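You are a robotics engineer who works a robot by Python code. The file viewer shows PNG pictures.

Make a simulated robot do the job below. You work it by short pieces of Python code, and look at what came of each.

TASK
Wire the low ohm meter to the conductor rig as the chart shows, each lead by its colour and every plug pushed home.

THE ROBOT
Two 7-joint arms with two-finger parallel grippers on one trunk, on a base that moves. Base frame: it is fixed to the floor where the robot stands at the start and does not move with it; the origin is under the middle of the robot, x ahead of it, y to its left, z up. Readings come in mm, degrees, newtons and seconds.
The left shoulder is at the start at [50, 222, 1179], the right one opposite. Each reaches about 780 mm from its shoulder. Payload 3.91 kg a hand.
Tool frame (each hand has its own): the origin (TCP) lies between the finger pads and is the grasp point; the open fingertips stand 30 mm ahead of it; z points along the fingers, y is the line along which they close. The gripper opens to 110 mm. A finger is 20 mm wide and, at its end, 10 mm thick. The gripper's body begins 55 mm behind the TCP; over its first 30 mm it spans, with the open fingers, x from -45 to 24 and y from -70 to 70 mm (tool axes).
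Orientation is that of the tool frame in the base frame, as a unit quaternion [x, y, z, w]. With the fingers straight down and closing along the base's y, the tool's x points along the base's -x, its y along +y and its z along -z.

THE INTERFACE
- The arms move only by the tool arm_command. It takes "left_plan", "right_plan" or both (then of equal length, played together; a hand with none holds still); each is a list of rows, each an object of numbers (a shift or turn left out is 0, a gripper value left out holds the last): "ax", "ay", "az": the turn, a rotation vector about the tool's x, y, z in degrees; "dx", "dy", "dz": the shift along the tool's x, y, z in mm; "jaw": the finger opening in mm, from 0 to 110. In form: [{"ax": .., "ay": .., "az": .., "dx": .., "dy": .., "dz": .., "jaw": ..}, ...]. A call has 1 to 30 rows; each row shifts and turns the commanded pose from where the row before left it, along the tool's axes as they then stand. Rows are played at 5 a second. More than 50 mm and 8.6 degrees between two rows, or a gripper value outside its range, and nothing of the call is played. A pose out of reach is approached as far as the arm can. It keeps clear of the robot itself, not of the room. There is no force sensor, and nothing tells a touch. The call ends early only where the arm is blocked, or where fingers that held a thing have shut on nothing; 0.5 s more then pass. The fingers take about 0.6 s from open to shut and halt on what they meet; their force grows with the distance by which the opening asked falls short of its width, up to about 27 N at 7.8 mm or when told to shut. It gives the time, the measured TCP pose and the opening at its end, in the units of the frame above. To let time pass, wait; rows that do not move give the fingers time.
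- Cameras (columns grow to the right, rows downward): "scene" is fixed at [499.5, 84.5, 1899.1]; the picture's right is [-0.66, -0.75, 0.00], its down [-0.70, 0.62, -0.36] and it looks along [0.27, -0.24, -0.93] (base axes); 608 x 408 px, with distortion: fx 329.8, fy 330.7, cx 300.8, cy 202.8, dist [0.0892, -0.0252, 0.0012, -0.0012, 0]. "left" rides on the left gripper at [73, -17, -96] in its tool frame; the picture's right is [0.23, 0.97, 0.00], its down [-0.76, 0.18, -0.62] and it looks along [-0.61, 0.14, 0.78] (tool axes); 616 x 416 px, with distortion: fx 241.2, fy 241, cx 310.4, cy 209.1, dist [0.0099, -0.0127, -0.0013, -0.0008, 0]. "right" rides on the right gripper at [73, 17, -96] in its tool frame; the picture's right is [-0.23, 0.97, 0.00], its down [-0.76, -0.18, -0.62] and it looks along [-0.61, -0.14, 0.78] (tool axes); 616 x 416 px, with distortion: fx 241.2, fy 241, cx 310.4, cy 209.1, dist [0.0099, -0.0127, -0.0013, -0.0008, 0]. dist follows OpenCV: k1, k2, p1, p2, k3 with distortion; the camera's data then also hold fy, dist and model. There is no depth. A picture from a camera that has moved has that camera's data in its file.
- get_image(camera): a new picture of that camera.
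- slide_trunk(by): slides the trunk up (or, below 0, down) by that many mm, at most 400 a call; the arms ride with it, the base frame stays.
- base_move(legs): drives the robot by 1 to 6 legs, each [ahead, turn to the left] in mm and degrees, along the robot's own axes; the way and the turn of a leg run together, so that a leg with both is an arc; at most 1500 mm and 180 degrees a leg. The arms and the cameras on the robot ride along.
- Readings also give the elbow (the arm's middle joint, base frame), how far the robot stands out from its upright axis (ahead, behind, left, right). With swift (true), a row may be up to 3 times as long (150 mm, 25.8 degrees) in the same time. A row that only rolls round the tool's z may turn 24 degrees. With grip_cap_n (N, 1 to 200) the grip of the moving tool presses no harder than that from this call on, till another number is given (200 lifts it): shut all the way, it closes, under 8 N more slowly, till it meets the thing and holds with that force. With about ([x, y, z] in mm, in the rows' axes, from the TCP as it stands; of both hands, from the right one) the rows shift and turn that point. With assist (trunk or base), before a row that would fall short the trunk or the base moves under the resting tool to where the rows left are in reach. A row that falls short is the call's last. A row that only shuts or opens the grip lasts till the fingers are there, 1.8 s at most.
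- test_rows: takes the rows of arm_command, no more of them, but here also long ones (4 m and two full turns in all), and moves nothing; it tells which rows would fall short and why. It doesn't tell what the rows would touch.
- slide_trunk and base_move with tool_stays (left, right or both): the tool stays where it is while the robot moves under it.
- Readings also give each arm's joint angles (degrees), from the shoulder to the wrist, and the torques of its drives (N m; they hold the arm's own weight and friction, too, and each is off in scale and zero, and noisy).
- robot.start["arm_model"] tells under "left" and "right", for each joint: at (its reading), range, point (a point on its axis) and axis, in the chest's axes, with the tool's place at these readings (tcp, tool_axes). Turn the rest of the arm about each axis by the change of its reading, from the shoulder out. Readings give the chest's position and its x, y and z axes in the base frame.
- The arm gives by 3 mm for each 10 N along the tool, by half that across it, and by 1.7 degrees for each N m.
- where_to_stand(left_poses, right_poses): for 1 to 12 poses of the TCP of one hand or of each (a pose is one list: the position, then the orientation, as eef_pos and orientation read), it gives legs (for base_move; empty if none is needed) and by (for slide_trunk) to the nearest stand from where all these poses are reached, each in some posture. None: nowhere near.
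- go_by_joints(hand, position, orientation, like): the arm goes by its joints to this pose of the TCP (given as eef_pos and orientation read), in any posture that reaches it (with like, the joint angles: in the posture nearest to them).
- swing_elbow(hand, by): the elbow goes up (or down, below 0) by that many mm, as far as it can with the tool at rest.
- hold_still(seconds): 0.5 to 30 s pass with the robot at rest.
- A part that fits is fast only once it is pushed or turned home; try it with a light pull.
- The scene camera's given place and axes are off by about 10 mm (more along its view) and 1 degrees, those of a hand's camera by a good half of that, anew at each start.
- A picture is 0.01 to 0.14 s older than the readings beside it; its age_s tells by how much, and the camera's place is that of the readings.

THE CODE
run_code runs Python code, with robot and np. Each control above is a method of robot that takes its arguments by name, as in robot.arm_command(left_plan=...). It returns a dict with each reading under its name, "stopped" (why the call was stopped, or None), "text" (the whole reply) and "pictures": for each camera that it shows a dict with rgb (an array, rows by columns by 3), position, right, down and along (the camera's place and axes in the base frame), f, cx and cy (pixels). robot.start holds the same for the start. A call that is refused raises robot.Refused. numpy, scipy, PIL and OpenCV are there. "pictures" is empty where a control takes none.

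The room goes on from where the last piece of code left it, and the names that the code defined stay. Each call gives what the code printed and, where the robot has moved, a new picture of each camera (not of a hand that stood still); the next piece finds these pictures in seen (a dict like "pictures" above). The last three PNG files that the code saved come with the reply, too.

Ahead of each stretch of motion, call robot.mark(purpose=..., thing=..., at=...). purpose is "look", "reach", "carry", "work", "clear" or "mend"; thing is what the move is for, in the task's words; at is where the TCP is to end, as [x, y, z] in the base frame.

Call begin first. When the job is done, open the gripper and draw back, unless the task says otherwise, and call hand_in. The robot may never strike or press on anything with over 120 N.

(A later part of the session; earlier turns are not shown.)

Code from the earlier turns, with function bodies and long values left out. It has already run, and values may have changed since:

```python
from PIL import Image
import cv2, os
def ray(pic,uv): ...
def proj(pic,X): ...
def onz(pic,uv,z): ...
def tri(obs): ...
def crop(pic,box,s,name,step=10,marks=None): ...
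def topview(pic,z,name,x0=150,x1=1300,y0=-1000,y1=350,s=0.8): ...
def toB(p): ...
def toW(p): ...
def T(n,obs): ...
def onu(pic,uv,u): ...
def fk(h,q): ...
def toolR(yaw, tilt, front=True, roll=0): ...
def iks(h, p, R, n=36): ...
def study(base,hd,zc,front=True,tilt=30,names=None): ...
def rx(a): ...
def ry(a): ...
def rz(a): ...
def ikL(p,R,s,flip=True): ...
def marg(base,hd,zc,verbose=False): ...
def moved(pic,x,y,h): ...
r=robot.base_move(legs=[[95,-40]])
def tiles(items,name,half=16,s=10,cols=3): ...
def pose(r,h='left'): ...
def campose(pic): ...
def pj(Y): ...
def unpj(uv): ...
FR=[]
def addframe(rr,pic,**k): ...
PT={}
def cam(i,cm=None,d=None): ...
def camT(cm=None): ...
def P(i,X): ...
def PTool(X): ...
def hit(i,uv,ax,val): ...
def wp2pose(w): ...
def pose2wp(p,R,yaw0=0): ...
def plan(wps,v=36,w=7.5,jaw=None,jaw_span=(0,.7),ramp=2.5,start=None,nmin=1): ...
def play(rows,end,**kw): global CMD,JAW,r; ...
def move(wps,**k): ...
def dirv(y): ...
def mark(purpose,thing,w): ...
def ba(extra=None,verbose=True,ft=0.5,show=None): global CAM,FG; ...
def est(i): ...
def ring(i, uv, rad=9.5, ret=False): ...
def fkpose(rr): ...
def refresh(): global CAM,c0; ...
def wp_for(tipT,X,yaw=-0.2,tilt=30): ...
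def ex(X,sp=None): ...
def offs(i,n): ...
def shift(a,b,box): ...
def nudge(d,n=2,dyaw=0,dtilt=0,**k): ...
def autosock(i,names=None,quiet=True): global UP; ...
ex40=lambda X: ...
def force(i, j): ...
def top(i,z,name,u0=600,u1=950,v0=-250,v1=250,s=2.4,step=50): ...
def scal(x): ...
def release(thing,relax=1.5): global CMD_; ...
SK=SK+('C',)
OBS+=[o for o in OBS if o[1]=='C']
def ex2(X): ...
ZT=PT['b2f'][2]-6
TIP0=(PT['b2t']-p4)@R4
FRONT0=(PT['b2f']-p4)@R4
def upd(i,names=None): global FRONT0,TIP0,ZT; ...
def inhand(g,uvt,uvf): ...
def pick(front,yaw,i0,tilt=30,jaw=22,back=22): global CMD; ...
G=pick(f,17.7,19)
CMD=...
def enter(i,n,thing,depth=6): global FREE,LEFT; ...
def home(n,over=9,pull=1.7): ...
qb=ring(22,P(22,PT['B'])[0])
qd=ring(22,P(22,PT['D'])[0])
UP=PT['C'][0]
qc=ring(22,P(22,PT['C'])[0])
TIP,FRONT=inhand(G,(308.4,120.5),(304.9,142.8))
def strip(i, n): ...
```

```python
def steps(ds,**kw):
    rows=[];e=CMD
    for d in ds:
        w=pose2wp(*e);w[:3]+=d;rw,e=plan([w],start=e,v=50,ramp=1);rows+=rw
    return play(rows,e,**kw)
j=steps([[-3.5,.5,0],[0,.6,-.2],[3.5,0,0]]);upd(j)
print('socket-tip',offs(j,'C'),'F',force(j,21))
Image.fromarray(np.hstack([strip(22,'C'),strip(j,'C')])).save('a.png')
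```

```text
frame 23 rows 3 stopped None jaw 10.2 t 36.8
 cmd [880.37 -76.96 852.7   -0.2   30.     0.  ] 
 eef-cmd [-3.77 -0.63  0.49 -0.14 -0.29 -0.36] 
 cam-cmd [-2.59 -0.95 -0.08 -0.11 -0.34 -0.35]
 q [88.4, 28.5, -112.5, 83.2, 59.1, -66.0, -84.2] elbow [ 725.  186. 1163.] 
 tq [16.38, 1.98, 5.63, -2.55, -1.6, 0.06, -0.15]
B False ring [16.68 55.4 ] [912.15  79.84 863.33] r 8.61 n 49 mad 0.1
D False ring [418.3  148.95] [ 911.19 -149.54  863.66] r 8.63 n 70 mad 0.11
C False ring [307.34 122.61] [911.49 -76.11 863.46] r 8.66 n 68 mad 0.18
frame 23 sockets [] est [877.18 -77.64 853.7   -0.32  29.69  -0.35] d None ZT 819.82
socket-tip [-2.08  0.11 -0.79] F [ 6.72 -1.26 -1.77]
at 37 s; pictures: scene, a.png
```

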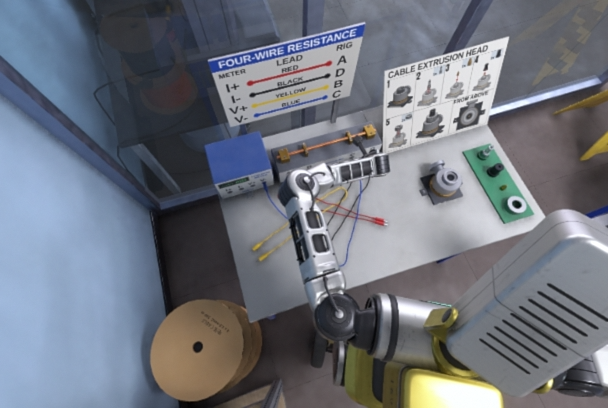

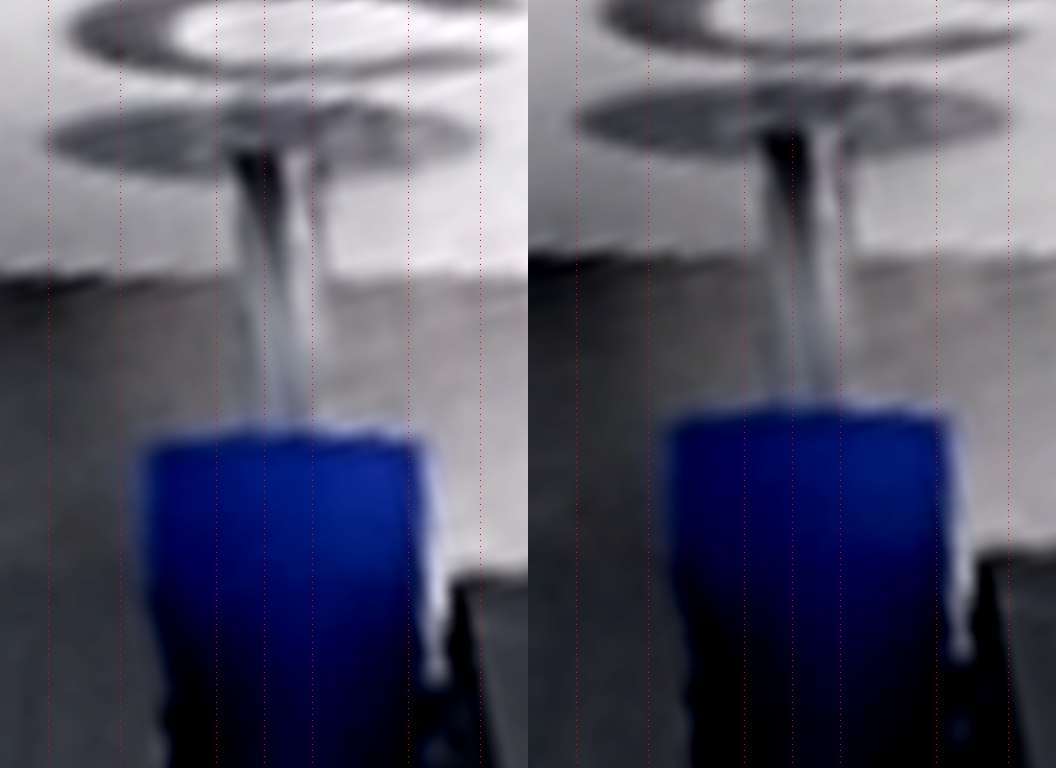

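```python
mark('mend','re-centre blue plug at rig C',wp_for(FRONT,PT['C']))
j=steps([[-4,0,0],[-3.5,0.1,0]]);upd(j)
print('socket-tip',offs(j,'C'),'F',force(j,21))
Image.fromarray(np.hstack([strip(22,'C'),strip(j,'C')])).save('a.png')
tiles([(FR[k]['pic'],(308,126)) for k in (8,9,21,22,23,j)],'b.png',half=18,s=11)
```

```text
frame 24 rows 2 stopped None jaw 10.2 t 37.5
 cmd [872.87 -76.86 852.7   -0.2   30.     0.  ] 
 eef-cmd [ 0.85 -0.25 -1.16 -0.    0.16 -0.18] 
 cam-cmd [ 1.54  0.61 -1.   -0.14  0.08 -0.2 ]
 q [88.4, 28.8, -112.6, 84.5, 58.0, -66.5, -83.0] elbow [ 721.  186. 1160.] 
 tq [15.56, 0.87, 5.58, -0.34, -0.47, -0.13, -0.12]
frame 24 sockets ['B', 'D', 'C'] est [873.8  -76.85 852.23  -0.29  30.11  -0.22] d [-0.1  -0.25 -0.36 -0.03  0.01 -0.02] ZT 819.73
socket-tip [ 1.39 -0.68  0.34] F [-0.66  0.22  0.31]
at 38 s; pictures: scene, a.png, b.png
```

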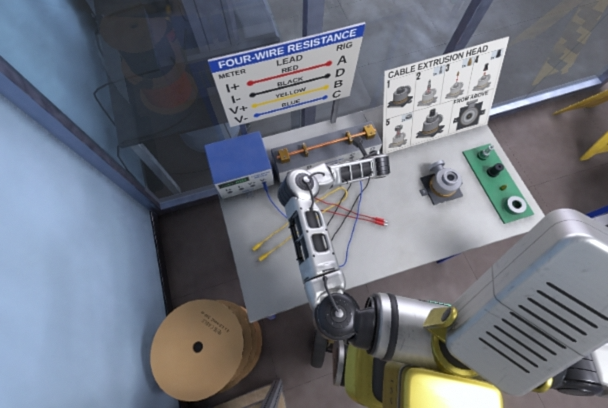

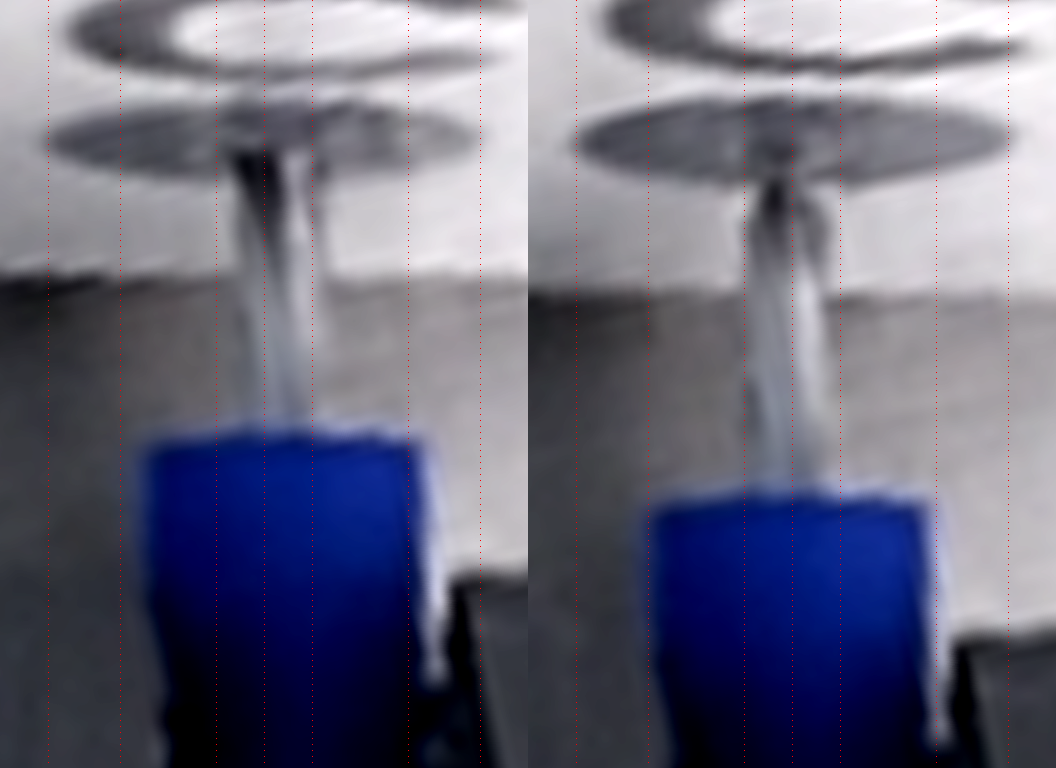

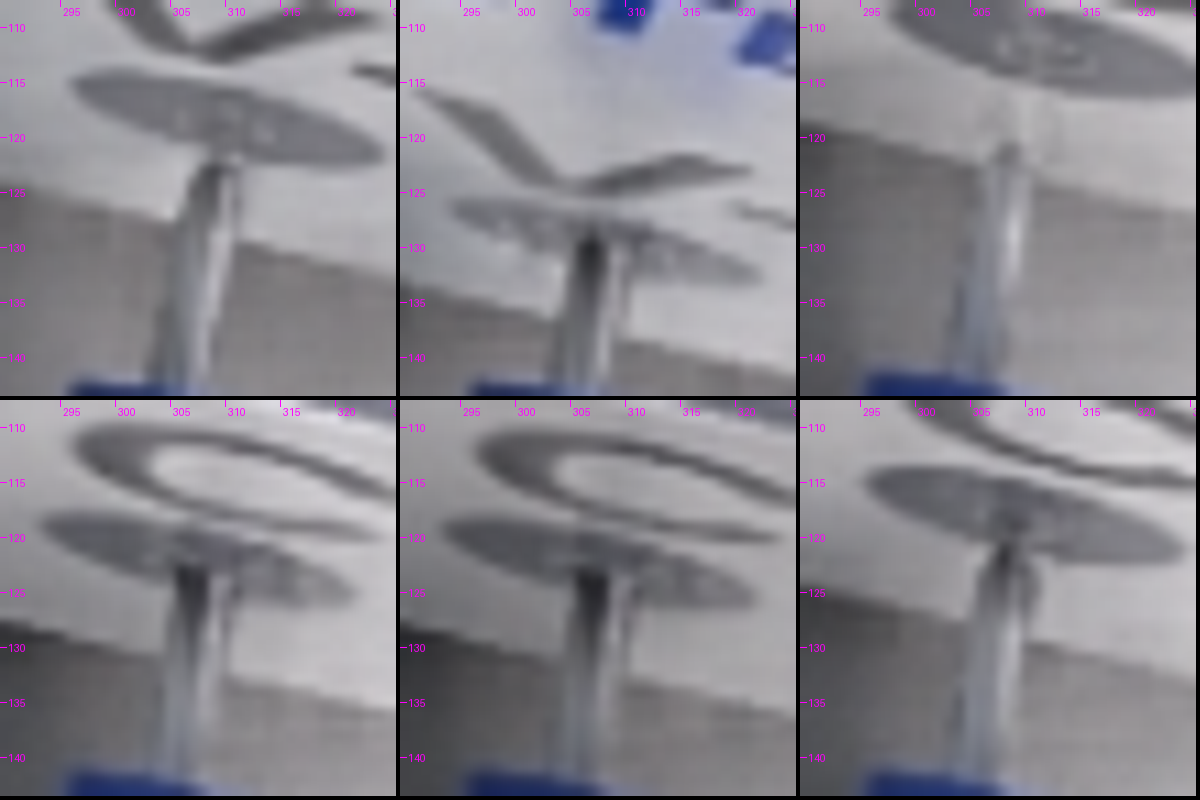

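```python
mark('work','push blue plug into rig C',wp_for(FRONT,PT['C']))
j=steps([[1.5,-.1,.9],[2.5,0,0],[3.5,0,0]]);upd(j)
print('socket-tip',offs(j,'C'),'F',force(j,24))
Image.fromarray(np.hstack([strip(22,'C'),strip(j,'C')])).save('a.png')
```

```text
frame 25 rows 3 stopped None jaw 10.2 t 38.5
 cmd [880.37 -76.96 853.6   -0.2   30.     0.  ] 
 eef-cmd [-1.64  0.21 -0.61  0.14 -0.21 -0.17] 
 cam-cmd [-0.38  0.46 -0.06 -0.07 -0.25 -0.14]
 q [88.4, 28.6, -112.3, 83.0, 58.9, -66.1, -84.5] elbow [ 725.  182. 1162.] 
 tq [16.45, 0.88, 6.08, -1.16, -0.94, 0.15, -0.15]
D False ring [417.16 153.08] [ 911.25 -149.7   861.56] r 8.71 n 70 mad 0.09
C False ring [308.07 127.25] [911.54 -76.19 861.34] r 8.81 n 63 mad 0.28
frame 25 sockets ['B'] est [879.11 -76.97 853.82  -0.16  29.76  -0.19] d [-0.17 -0.31 -0.33 -0.03  0.01  0.01] ZT 819.65
socket-tip [-3.93 -0.61 -1.11] F [ 2.75 -1.47 -0.15]
at 38 s; pictures: scene, left, a.png
```

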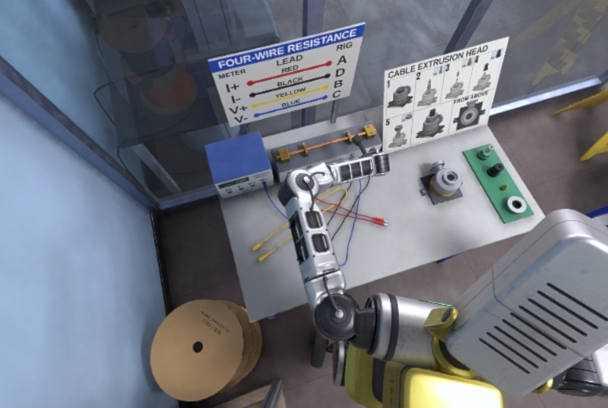

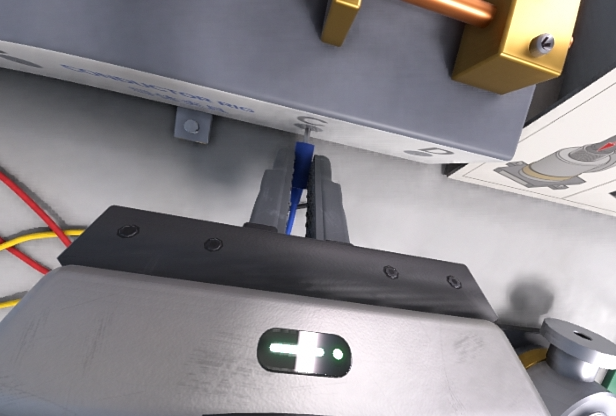

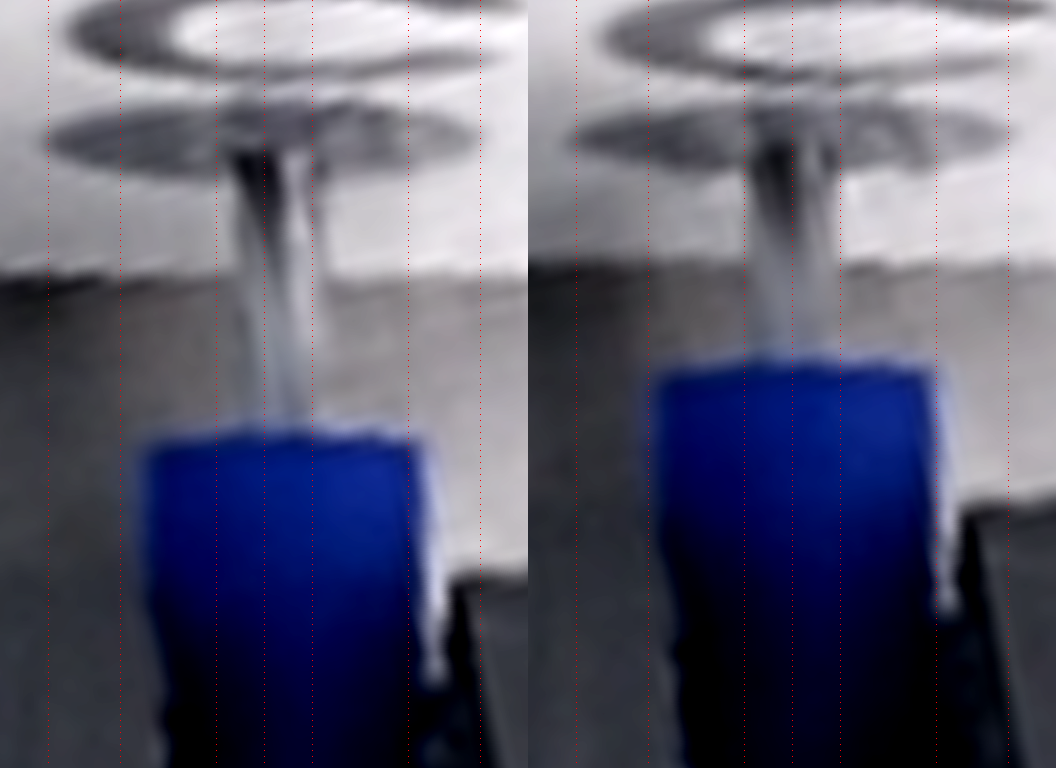

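```python
OBS=[o for o in OBS if o[0] not in (22,25)]
LEFT=8.2;home('C',over=10,pull=2.0)
```

```text
frame 26 rows 4 stopped None jaw 10.8 t 39.5
 cmd [898.57 -76.96 854.    -0.2   30.     0.  ] 
 eef-cmd [-10.32  -0.21   0.03  -0.02  -0.83   0.46] 
 cam-cmd [-9.69 -0.84 -0.04 -0.09 -0.92  0.38]
 q [88.0, 27.7, -111.7, 79.1, 61.0, -65.5, -88.1] elbow [ 722.  178. 1160.] 
 tq [20.7, 4.21, 6.54, -4.55, -3.32, 1.09, -0.16]
frame 26 sockets [] est [889.39 -77.3  854.85  -0.25  29.12   0.42] d None ZT 819.65
socket-tip [-14.27  -0.16  -1.74] F [15.95 -5.48 -1.23]
frame 27 rows 3 stopped None jaw 10.8 t 40.3
 cmd [886.57 -76.96 853.6   -0.2   30.     0.  ] 
 eef-cmd [2.13 1.12 0.34 0.2  0.2  0.14] 
 cam-cmd [2.62 1.36 1.07 0.02 0.21 0.09]
 q [88.1, 28.1, -111.9, 80.9, 58.9, -65.8, -86.0] elbow [ 725.  181. 1162.] 
 tq [15.45, -1.16, 5.4, 0.87, 0.17, 0.09, -0.06]
frame 27 sockets [] est [888.65 -76.24 854.97  -0.09  30.2    0.11] d None ZT 819.65
socket-tip [-13.41  -1.35  -2.54] F [-4.12 -0.45  0.38]
at 40 s; pictures: scene, left, b.png
```

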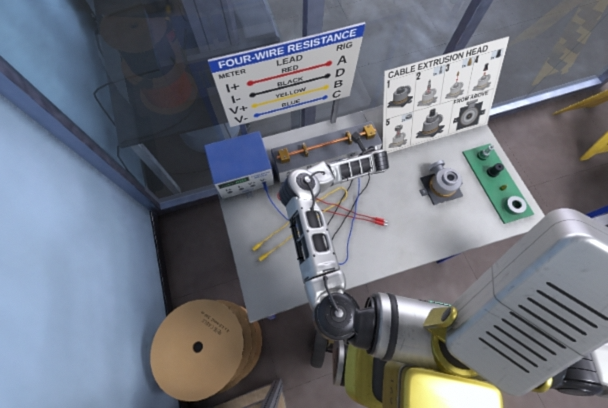

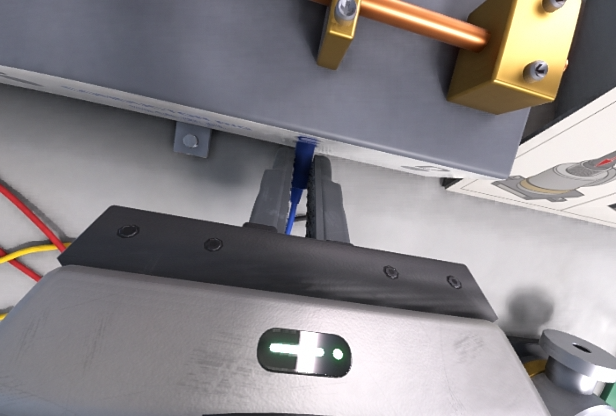

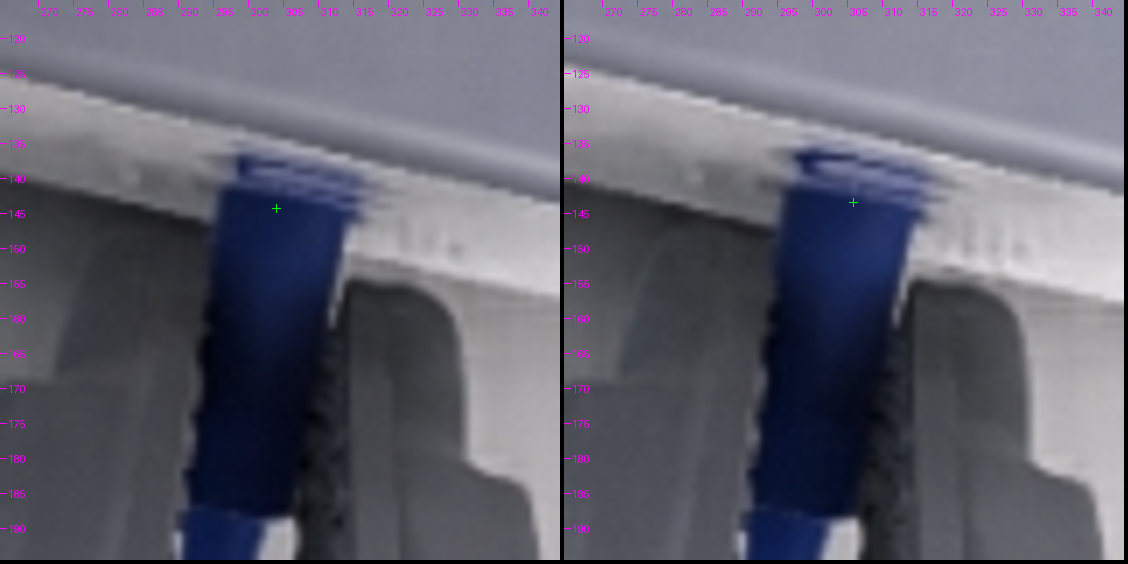

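```python
k=release('blue plug in rig C',relax=1.8);upd(k,())
def goto(wps,**kw):
    rows,end=plan(wps,**kw);t=robot.test_rows(left_plan=rows)['text']
    if not t.startswith('every'): print(t);return None
    return play(rows,end)
w0=pose2wp(*CMD)[:5]
mark('reach','first yellow lead plug',[712.5,326,ZT+1,109,30])
i=goto([w0+[-14,0,50,0,0],[800,60,915,35,30],[722,295,900,104,30],[714,321,848,109,30]],jaw=24)
if i:
    upd(i,());top(i,ZT+6,'b.png',u0=650,u1=750,v0=280,v1=380,s=9,step=10)
```

```text
frame 28 rows 2 stopped None jaw 23.8 t 41.0
 cmd [888.37 -76.96 853.6   -0.2   30.     0.  ] 
 eef-cmd [ 0.06  0.78  0.26  0.01  0.37 -0.13] 
 cam-cmd [ 0.56  0.9   0.96 -0.01  0.28  0.04]
 q [88.0, 28.1, -111.9, 80.8, 58.8, -65.7, -85.9] elbow [ 725.  181. 1162.] 
 tq [16.02, 0.99, 6.03, -0.75, -0.42, -0.06, -0.14]
frame 28 sockets [] est [888.67 -76.47 854.78  -0.2   30.33  -0.05] d None ZT 819.65
frame 29 rows 18 stopped None jaw 23.8 t 45.1
 cmd [714. 321. 848. 109.  30.   0.] 
 eef-cmd [ 0.37  1.3  -0.37  0.1   0.12 -0.11] 
 cam-cmd [ 2.08  0.77 -0.78 -0.07 -0.09 -0.12]
 q [86.5, 85.4, -114.1, 114.6, 71.8, -94.7, -9.9] elbow [ 600.  440. 1166.] 
 tq [5.28, 0.32, 4.63, 0.34, -0.1, -0.54, -0.05]
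frame 29 sockets [] est [715.2  321.93 847.6  109.01  30.02  -0.12] d None ZT 819.65
at 45 s; pictures: scene, left, b.png
```

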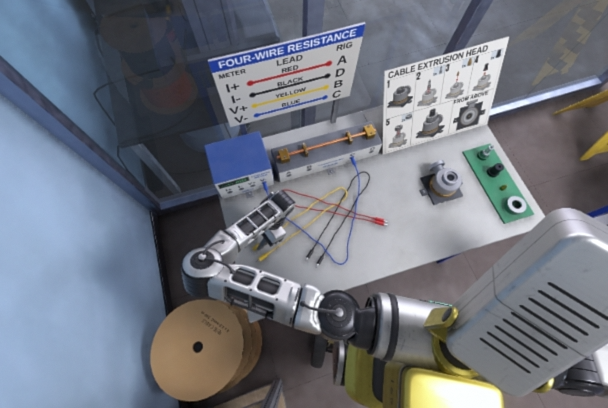

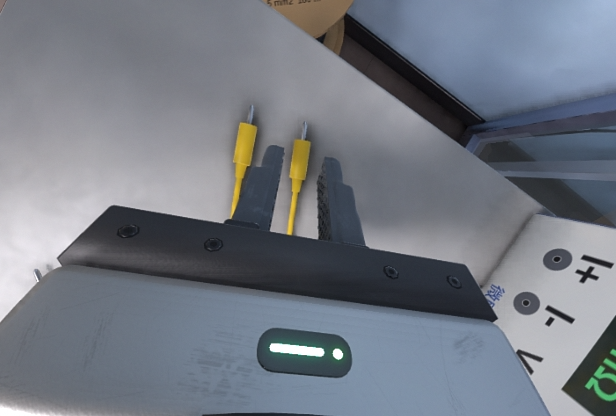

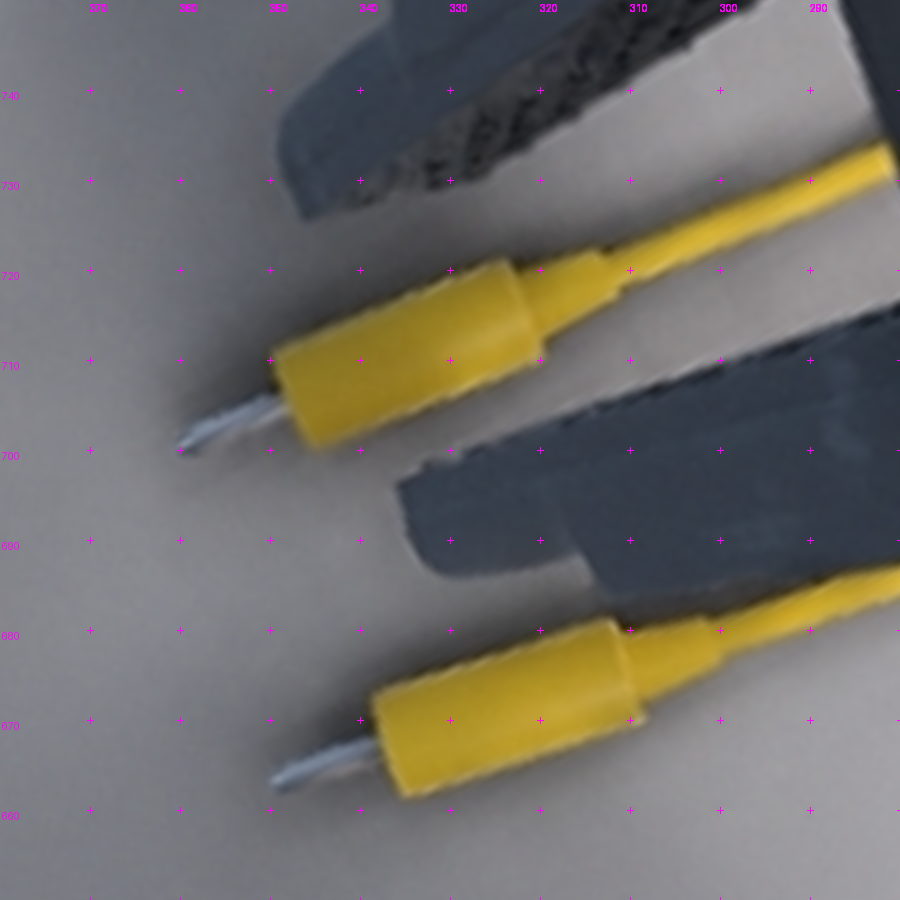

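```python
import io,contextlib
def autosock(i,names=None,quiet=True):
    global UP
    out=[]
    for n in names or [s for s in SK if s not in DONE]:
        c,C=cam(i);Y=(PT[n]-c)@C
        if Y[2]<=0 or np.hypot(*Y[:2])>1.6*Y[2]: continue
        uv=P(i,PT[n])[0]
        if 15<uv[0]<600 and 6<uv[1]<(200 if uv[0]<490 else 330):
            UP=PT[n][0];b=io.StringIO()
            with contextlib.redirect_stdout(b): q=ring(i,uv)
            t=b.getvalue().split();good=abs(float(t[-5])-9.05)<.45 and int(t[-3])>45 and float(t[-1])<.22
            if not quiet or not good: print(n,good,b.getvalue().strip())
            if good: OBS.append((i,n,q));out.append(n)
    return out
DONE={'V-','C'}
def pick(front,yaw,i0,tilt=30,jaw=None,back=22,h=1.0):
    global CMD
    CMD=est(i0);g=np.r_[front[:2],ZT+h]-back*dirv(yaw)
    rows,end=plan([[*(g+[0,0,14]),yaw,tilt],[*g,yaw,tilt]],v=14,jaw=jaw,jaw_span=(0,.3))
    return play(rows+[dict(),dict(jaw=0.)],end)
def nominal(G):
    p,R=est(G);return inhand(G,PTool(TIP0+[0,.2,0])[0],PTool(FRONT0)[0])
uv=P(29,[[705.7,347.2,ZT+6],[667.3,336.7,ZT+6]]);upd(29,('I+','I-'));f=hit(29,uv[0],2,ZT+6);fy2=hit(29,uv[1],2,ZT+6);print(f,fy2,PT['I+'])
G=pick(f,111.6,29);upd(G,('I+','I-'))
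if 9<r['left_gripper_width']<11.5:
    TIP,FRONT=nominal(G)
    mark('carry','yellow lead plug to meter V+',wp_for(FRONT,PT['V+']))
    CMD=est(G);w0=pose2wp(*CMD)[:5];w=wp_for(TIP,PT['V+']+[-4,0,.6])
    i=goto([w0+[2,0,42,-2,0],[770,300,866,20,30],w-[45,0,0,0,0],w],v=30)
    if i:
        upd(i);TIP,FRONT=nominal(G);print('socket-tip',offs(i,'V+'))
        Image.fromarray(strip(i,'V+')).save('a.png')
        tiles([(FR[k]['pic'],(305,150),PTool([TIP,FRONT])) for k in (G,i)],'b.png',half=48,s=5,cols=2)
```

```text
frame 29 sockets ['I+', 'I-'] est [715.17 321.84 847.53 109.    30.02  -0.11] d [-0.02 -0.09 -0.07 -0.    0.01 -0.01] ZT 819.66
[705.68 347.06 825.66] [667.25 336.57 825.66] [913.19 368.85 858.61]
frame 30 rows 6 stopped None jaw 10.3 t 46.6
 cmd [713.77 326.61 820.66 111.6   30.     0.  ] 
 eef-cmd [-0.23  0.02  0.19 -0.26  0.26 -0.2 ] 
 cam-cmd [-0.45 -1.88  0.87 -0.25  0.01 -0.13]
 q [83.0, 83.5, -115.7, 111.3, 71.5, -89.9, -7.7] elbow [ 612.  437. 1163.] 
 tq [5.86, 1.52, 4.72, 0.23, -0.04, -0.64, -0.1]
frame 30 sockets ['I+'] est [713.11 325.89 820.9  111.35  30.14  -0.15] d [-0.11 -0.04 -0.21 -0.01  0.02 -0.  ] ZT 819.63
frame 31 rows 18 stopped None jaw 10.3 t 50.6
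 cmd [873.08 288.79 854.53  -0.2   30.     0.  ] 
 eef-cmd [ 0.55  1.33  1.3   0.14  0.1  -0.59] 
 cam-cmd [-0.33  0.99 -0.68  0.06  0.07 -0.51]
 q [83.9, 92.3, -109.4, 107.2, 53.9, -46.5, -119.1] elbow [ 571.  462. 1172.] 
 tq [4.9, 2.56, 6.14, 0.21, -0.43, 0.35, -0.08]
B False ring [575.73 181.52] [912.15  84.84 860.48] r 8.93 n 62 mad 0.24
frame 31 sockets ['I+', 'I-', 'V+', 'A'] est [872.88 289.63 854.22  -0.1   30.07  -0.54] d [-0.15 -0.   -0.63  0.01  0.02 -0.  ] ZT 819.75
socket-tip [ 4.25 -0.94 -0.19]
at 51 s; pictures: scene, left, a.png, b.png
```

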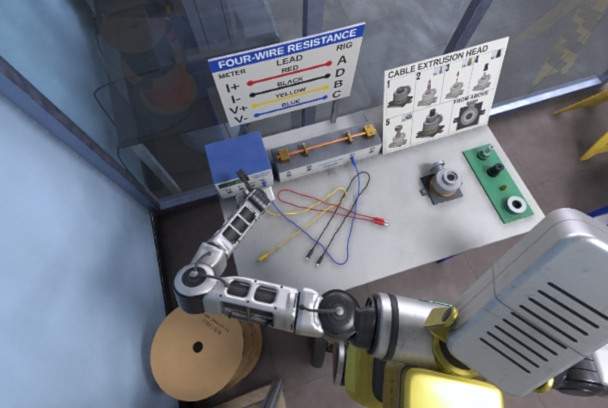

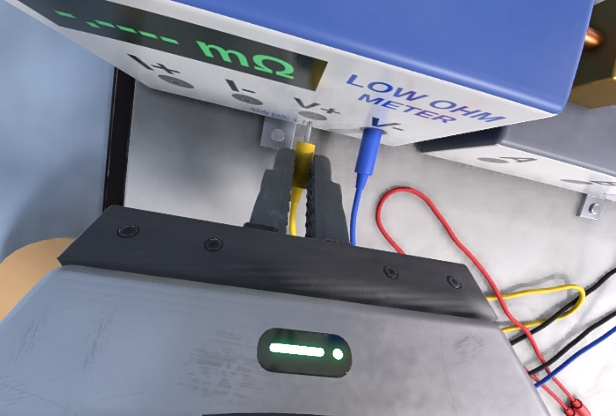

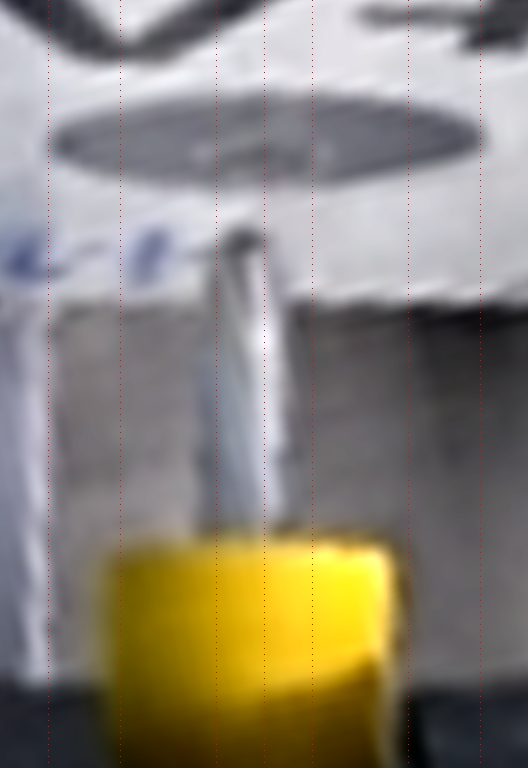

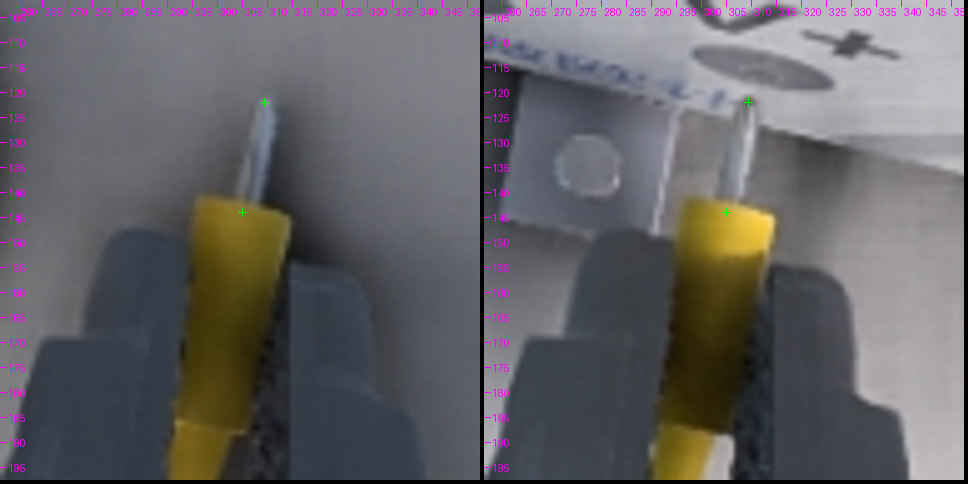

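```python
def enter(i,n,thing,gap,dv,dz,depth=5.6):
    global FREE,LEFT
    FREE=i;mark('work',thing,wp_for(FRONT,PT[n]));a=max(gap-2.7,0)
    j=steps([[a,dv,dz],[gap-1-a,0,0],[2.6,0,0],[depth-1.6,0,0]]);upd(j,());LEFT=13.5-depth
    print('socket-tip',offs(j,n),'F',force(j,i))
    Image.fromarray(np.hstack([strip(i,n),strip(j,n)])).save('a.png');return j
j=enter(31,'V+','push yellow plug into meter V+',3.7,-.85,.3)
```

```text
frame 32 rows 4 stopped None jaw 10.3 t 51.9
 cmd [882.38 287.94 854.83  -0.2   30.     0.  ] 
 eef-cmd [-1.92 -0.06 -0.14  0.27 -0.24 -0.21] 
 cam-cmd [-1.1  -0.46 -0.67  0.28 -0.25 -0.18]
 q [83.9, 90.8, -108.9, 105.3, 55.1, -47.0, -120.1] elbow [ 577.  456. 1169.] 
 tq [6.91, 1.34, 7.33, -0.58, -0.88, 0.5, -0.05]
frame 32 sockets [] est [880.86 287.86 854.78   0.08  29.76  -0.2 ] d None ZT 819.75
socket-tip [-3.75  0.74 -0.56] F [1.96 0.73 2.3 ]
at 52 s; pictures: scene, left, a.png
```

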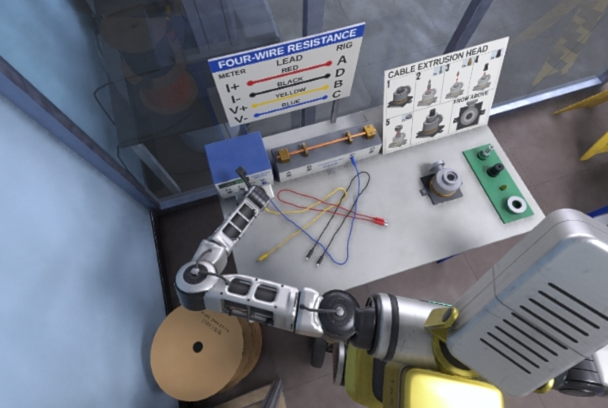

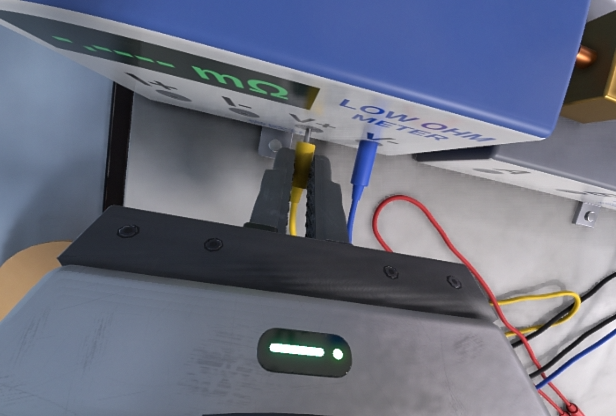

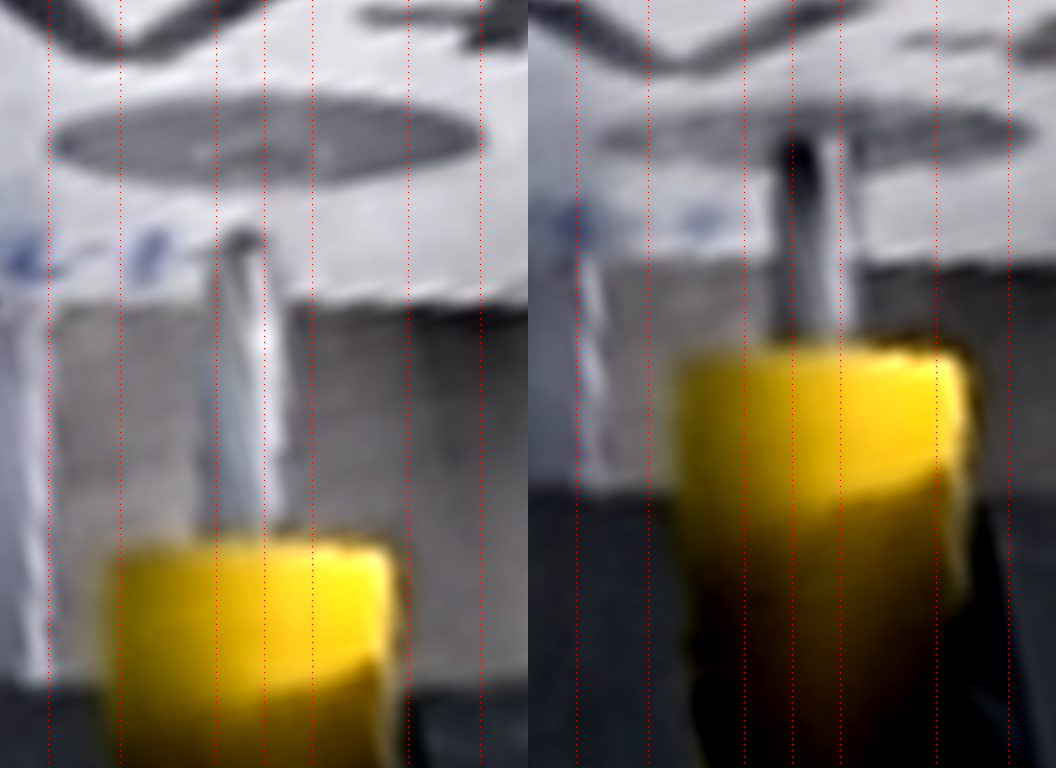

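```python
home('V+',over=10,pull=2.0)
```

```text
frame 33 rows 4 stopped None jaw 10.3 t 52.9
 cmd [900.28 287.94 855.23  -0.2   30.     0.  ] 
 eef-cmd [-9.06 -0.2  -0.98  0.26 -1.58 -0.01] 
 cam-cmd [-10.27   1.57  -0.52   0.22  -1.58  -0.13]
 q [83.9, 88.6, -108.2, 101.6, 59.1, -47.4, -123.5] elbow [ 588.  452. 1169.] 
 tq [11.81, -0.28, 10.94, -2.98, -2.47, 2.22, -0.12]
frame 33 sockets [] est [891.09 288.57 854.66   0.04  28.42  -0.07] d None ZT 819.75
socket-tip [-14.08   0.06   0.4 ] F [15.8  -0.36  2.27]
frame 34 rows 3 stopped None jaw 10.3 t 53.8
 cmd [888.28 287.94 854.83  -0.2   30.     0.  ] 
 eef-cmd [ 3.15 -0.16 -0.63  0.28 -0.12 -0.07] 
 cam-cmd [ 1.88  0.39 -0.51  0.11 -0.1  -0.17]
 q [83.4, 89.6, -108.2, 103.2, 56.1, -46.5, -121.1] elbow [ 585.  454. 1167.] 
 tq [5.67, 1.24, 5.83, 0.49, -0.07, 0.07, -0.05]
frame 34 sockets [] est [890.48 288.24 854.44  -0.    29.89  -0.12] d None ZT 819.75
socket-tip [-13.36   0.41  -0.3 ] F [-3.3   0.2   1.91]
at 54 s; pictures: scene, left, b.png
```

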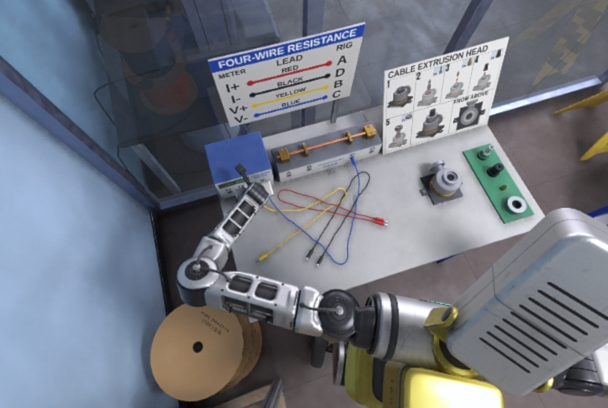

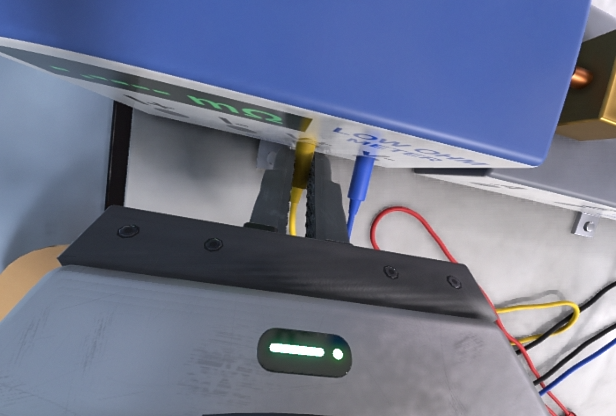

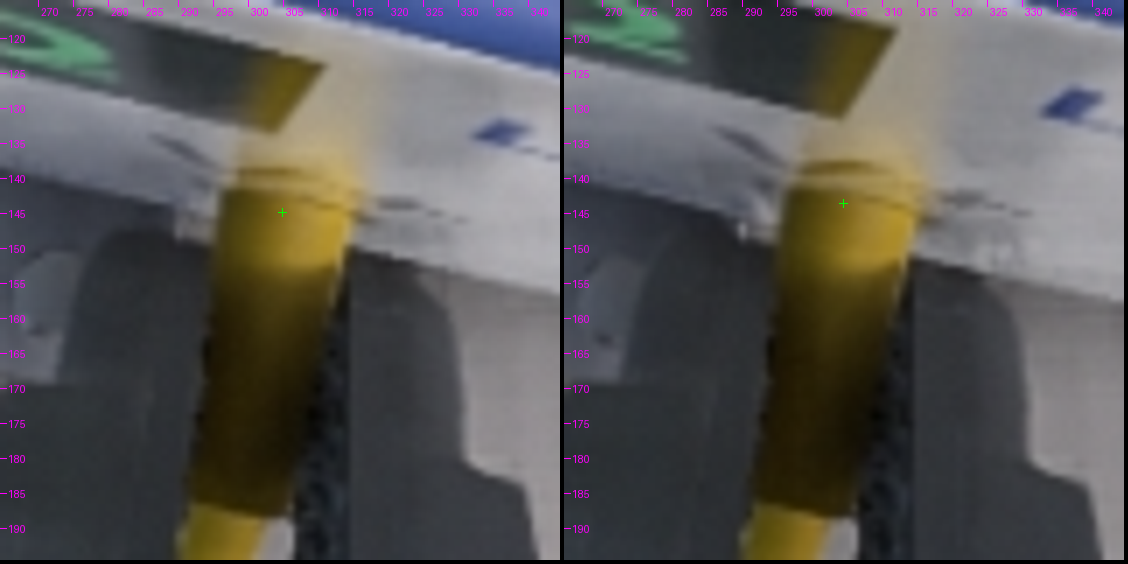

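```python
DONE.add('V+');k=release('yellow plug in meter V+',relax=2)
w0=pose2wp(*CMD)[:5];g=np.r_[fy2[:2],ZT+1]-22*dirv(107.2)
mark('reach','second yellow lead plug',[*g,107.2,30])
i=goto([w0+[-14,0,50,0,0],[780,295,905,30,30],[680,305,890,102,30],[*(g+[0,0,27]-4*dirv(107.2)),107.2,30]])
if i:
    upd(i,());top(i,ZT+6,'b.png',u0=625,u1=725,v0=270,v1=370,s=9,step=10)
```

```text
frame 35 rows 2 stopped None jaw 24.4 t 54.3
 cmd [890.28 287.94 854.83  -0.2   30.     0.  ] 
 eef-cmd [-0.53  0.54 -0.91  0.26  0.01 -0.16] 
 cam-cmd [-0.21  0.27 -0.32  0.14 -0.02 -0.14]
 q [83.3, 89.6, -108.1, 103.2, 56.0, -46.5, -121.0] elbow [ 585.  454. 1167.] 
 tq [6.16, 1.46, 6.51, -0.06, -0.22, 0.18, -0.15]
frame 36 rows 17 stopped None jaw 24.4 t 58.2
 cmd [674.94 311.73 847.75 107.2   30.    -0.  ] 
 eef-cmd [-0.64  0.85  0.65  0.41 -0.23  0.27] 
 cam-cmd [ 0.75 -0.09  0.19  0.32 -0.17  0.16]
 q [81.9, 88.1, -111.7, 123.7, 69.9, -95.5, -4.7] elbow [ 590.  449. 1171.] 
 tq [4.27, 1.51, 4.21, 0.59, 0.11, -0.51, -0.02]
frame 36 sockets [] est [674.95 312.03 848.01 107.57  29.8    0.22] d None ZT 819.75
at 58 s; pictures: scene, left, b.png
```

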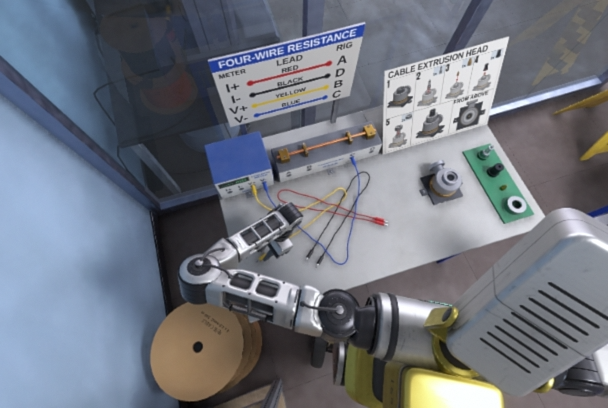

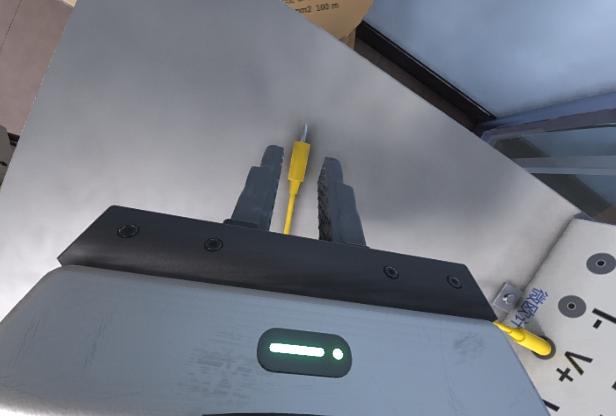

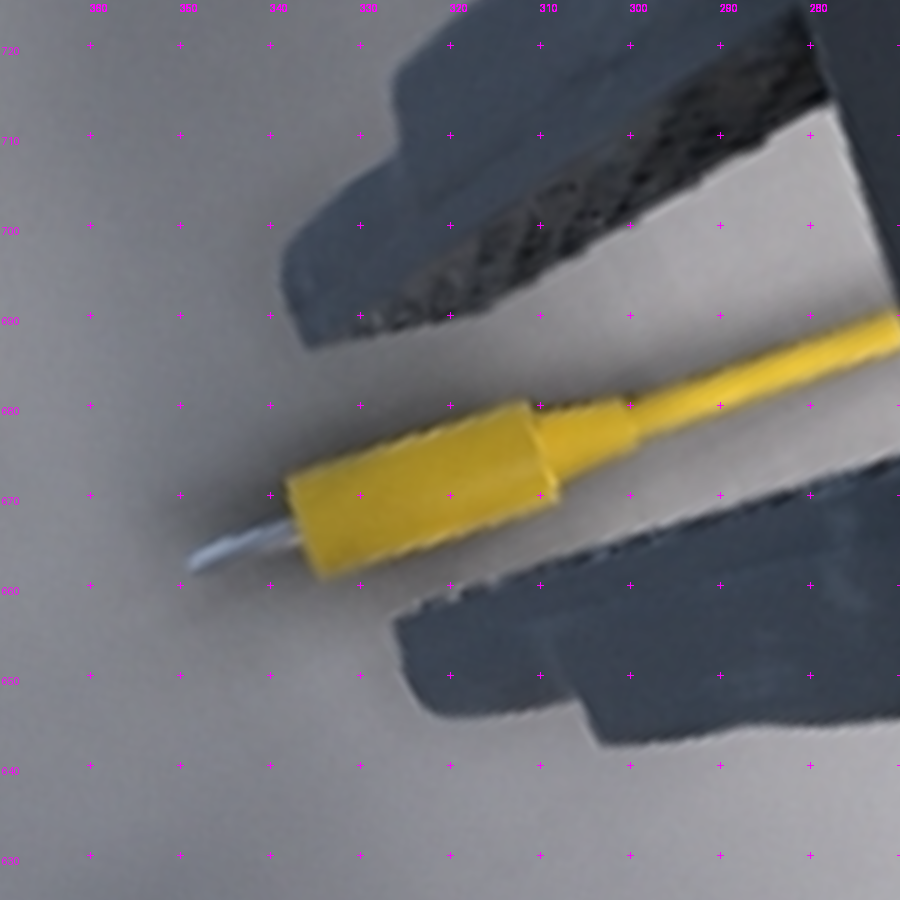

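```python
def carry(G,n,thing,vias,v=30,lift=42):
    global CMD,TIP,FRONT
    TIP,FRONT=nominal(G)
    mark('carry',thing,wp_for(FRONT,PT[n]))
    CMD=est(G);w0=pose2wp(*CMD)[:5];w=wp_for(TIP,PT[n]+[-4,0,.6])
    i=goto([w0+[0,0,lift,0,0],*vias,w-[45,0,0,0,0],w],v=v)
    if i:
        upd(i);TIP,FRONT=nominal(G);print('socket-tip',offs(i,n))
        Image.fromarray(strip(i,n)).save('a.png')
        tiles([(FR[k]['pic'],(305,150),PTool([TIP,FRONT])) for k in (G,i)],'b.png',half=48,s=5,cols=2)
    return i
uv=P(36,[[666.3,336.2,ZT+6]]);upd(36,('I+','I-'));f=hit(36,uv[0],2,ZT+6)
G=pick(f,108,36);upd(G,('I+','I-'))
if 9<r['left_gripper_width']<11.5: i=carry(G,'B','yellow lead plug to rig B',[[770,250,900,50,30],[800,110,880,5,30]])
```

```text
frame 36 sockets ['I-'] est [675.02 311.72 848.07 107.52  29.8    0.21] d [ 0.06 -0.31  0.06 -0.   -0.01 -0.04] ZT 819.84
frame 37 rows 6 stopped None jaw 10.7 t 59.8
 cmd [673.2  314.92 820.84 108.    30.     0.  ] 
 eef-cmd [-0.55 -0.8   0.12 -0.12  0.29  0.06] 
 cam-cmd [-0.29 -0.35  0.64 -0.12  0.19  0.23]
 q [78.4, 85.6, -113.7, 121.0, 67.7, -91.0, -2.8] elbow [ 600.  442. 1164.] 
 tq [4.61, 2.33, 4.41, 0.4, -0.02, -0.58, -0.14]
frame 37 sockets [] est [672.88 314.3  821.12 107.88  30.24   0.15] d None ZT 819.84
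frame 38 rows 19 stopped None jaw 10.7 t 64.1
 cmd [872.3   83.7  854.89  -0.2   30.     0.  ] 
 eef-cmd [ 0.99  1.14  1.12  0.12 -0.08 -0.26] 
 cam-cmd [ 1.43  1.5   2.55  0.04  0.05 -0.27]
 q [84.3, 59.9, -107.4, 105.8, 48.4, -64.9, -91.2] elbow [ 686.  343. 1158.] 
 tq [10.98, 1.32, 6.3, 0.5, -0.63, -0.08, -0.1]
frame 38 sockets ['A', 'B'] est [873.11  84.9  856.44  -0.12  29.98  -0.27] d [-0.13  0.14 -0.2  -0.    0.01  0.  ] ZT 819.85
socket-tip [ 3.21 -1.36 -2.13]
at 64 s; pictures: scene, left, a.png, b.png
```

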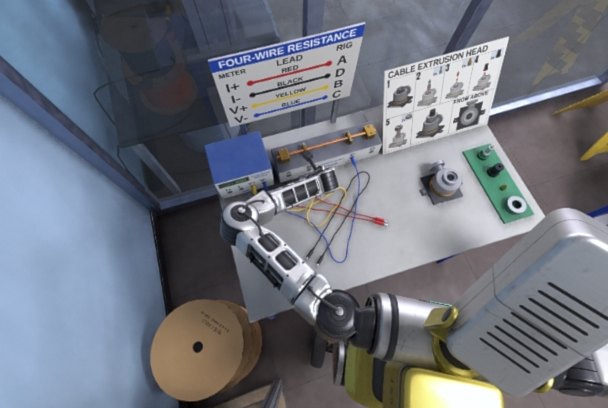

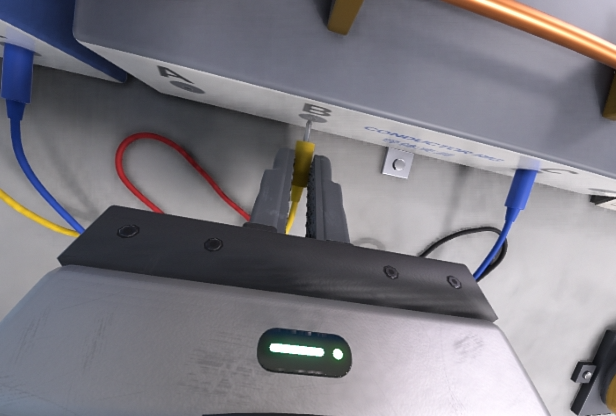

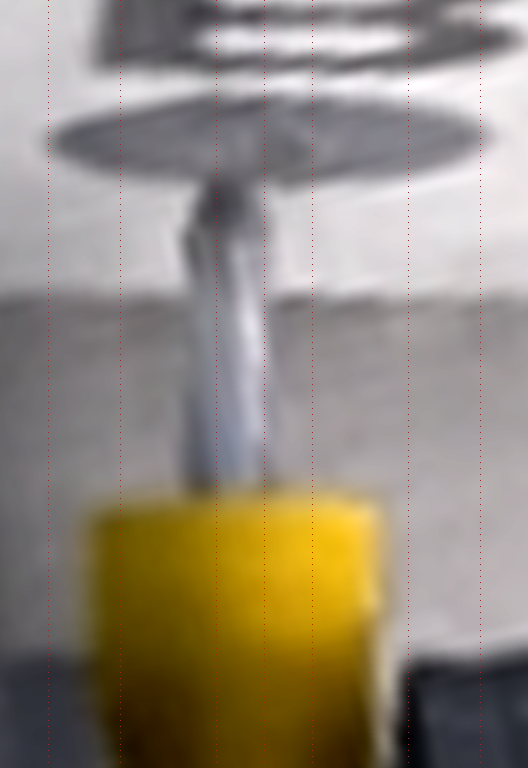

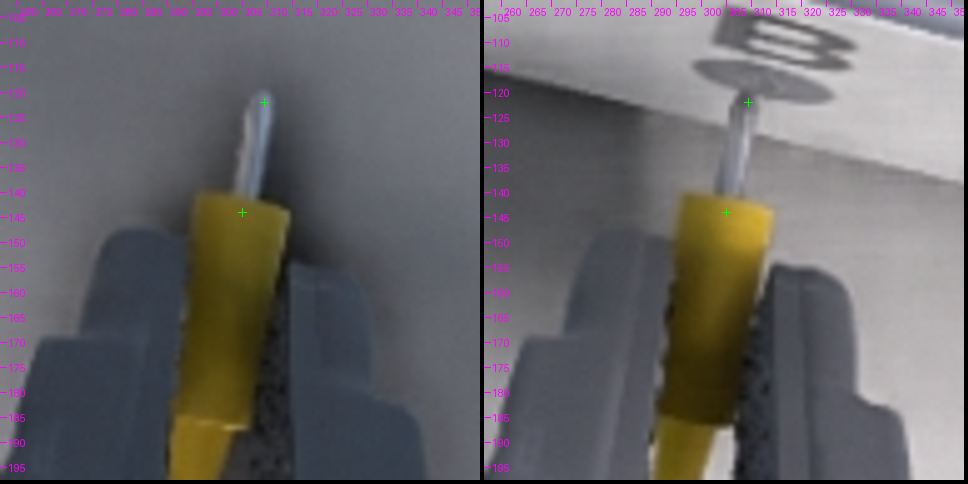

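```python
i=steps([[.4,-1.65,-1.55]]);upd(i);TIP,FRONT=nominal(G);print('socket-tip',offs(i,'B'))
Image.fromarray(strip(i,'B')).save('a.png')
```

```text
frame 39 rows 1 stopped None jaw 10.7 t 64.6
 cmd [872.7   82.05 853.34  -0.2   30.     0.  ] 
 eef-cmd [-0.18  0.58  2.47  0.12 -0.08 -0.26] 
 cam-cmd [-0.01  0.4   1.86  0.07 -0.04 -0.3 ]
 q [84.2, 59.4, -107.4, 105.5, 48.3, -65.0, -91.0] elbow [ 691.  339. 1157.] 
 tq [10.99, 1.14, 6.25, 0.07, -0.52, 0.04, -0.1]
frame 39 sockets ['A', 'B'] est [872.79  82.76 855.62  -0.11  29.94  -0.27] d [ 0.04  0.38  0.03  0.01 -0.    0.  ] ZT 819.9
socket-tip [ 3.51  0.69 -1.27]
at 65 s; pictures: scene, a.png
```

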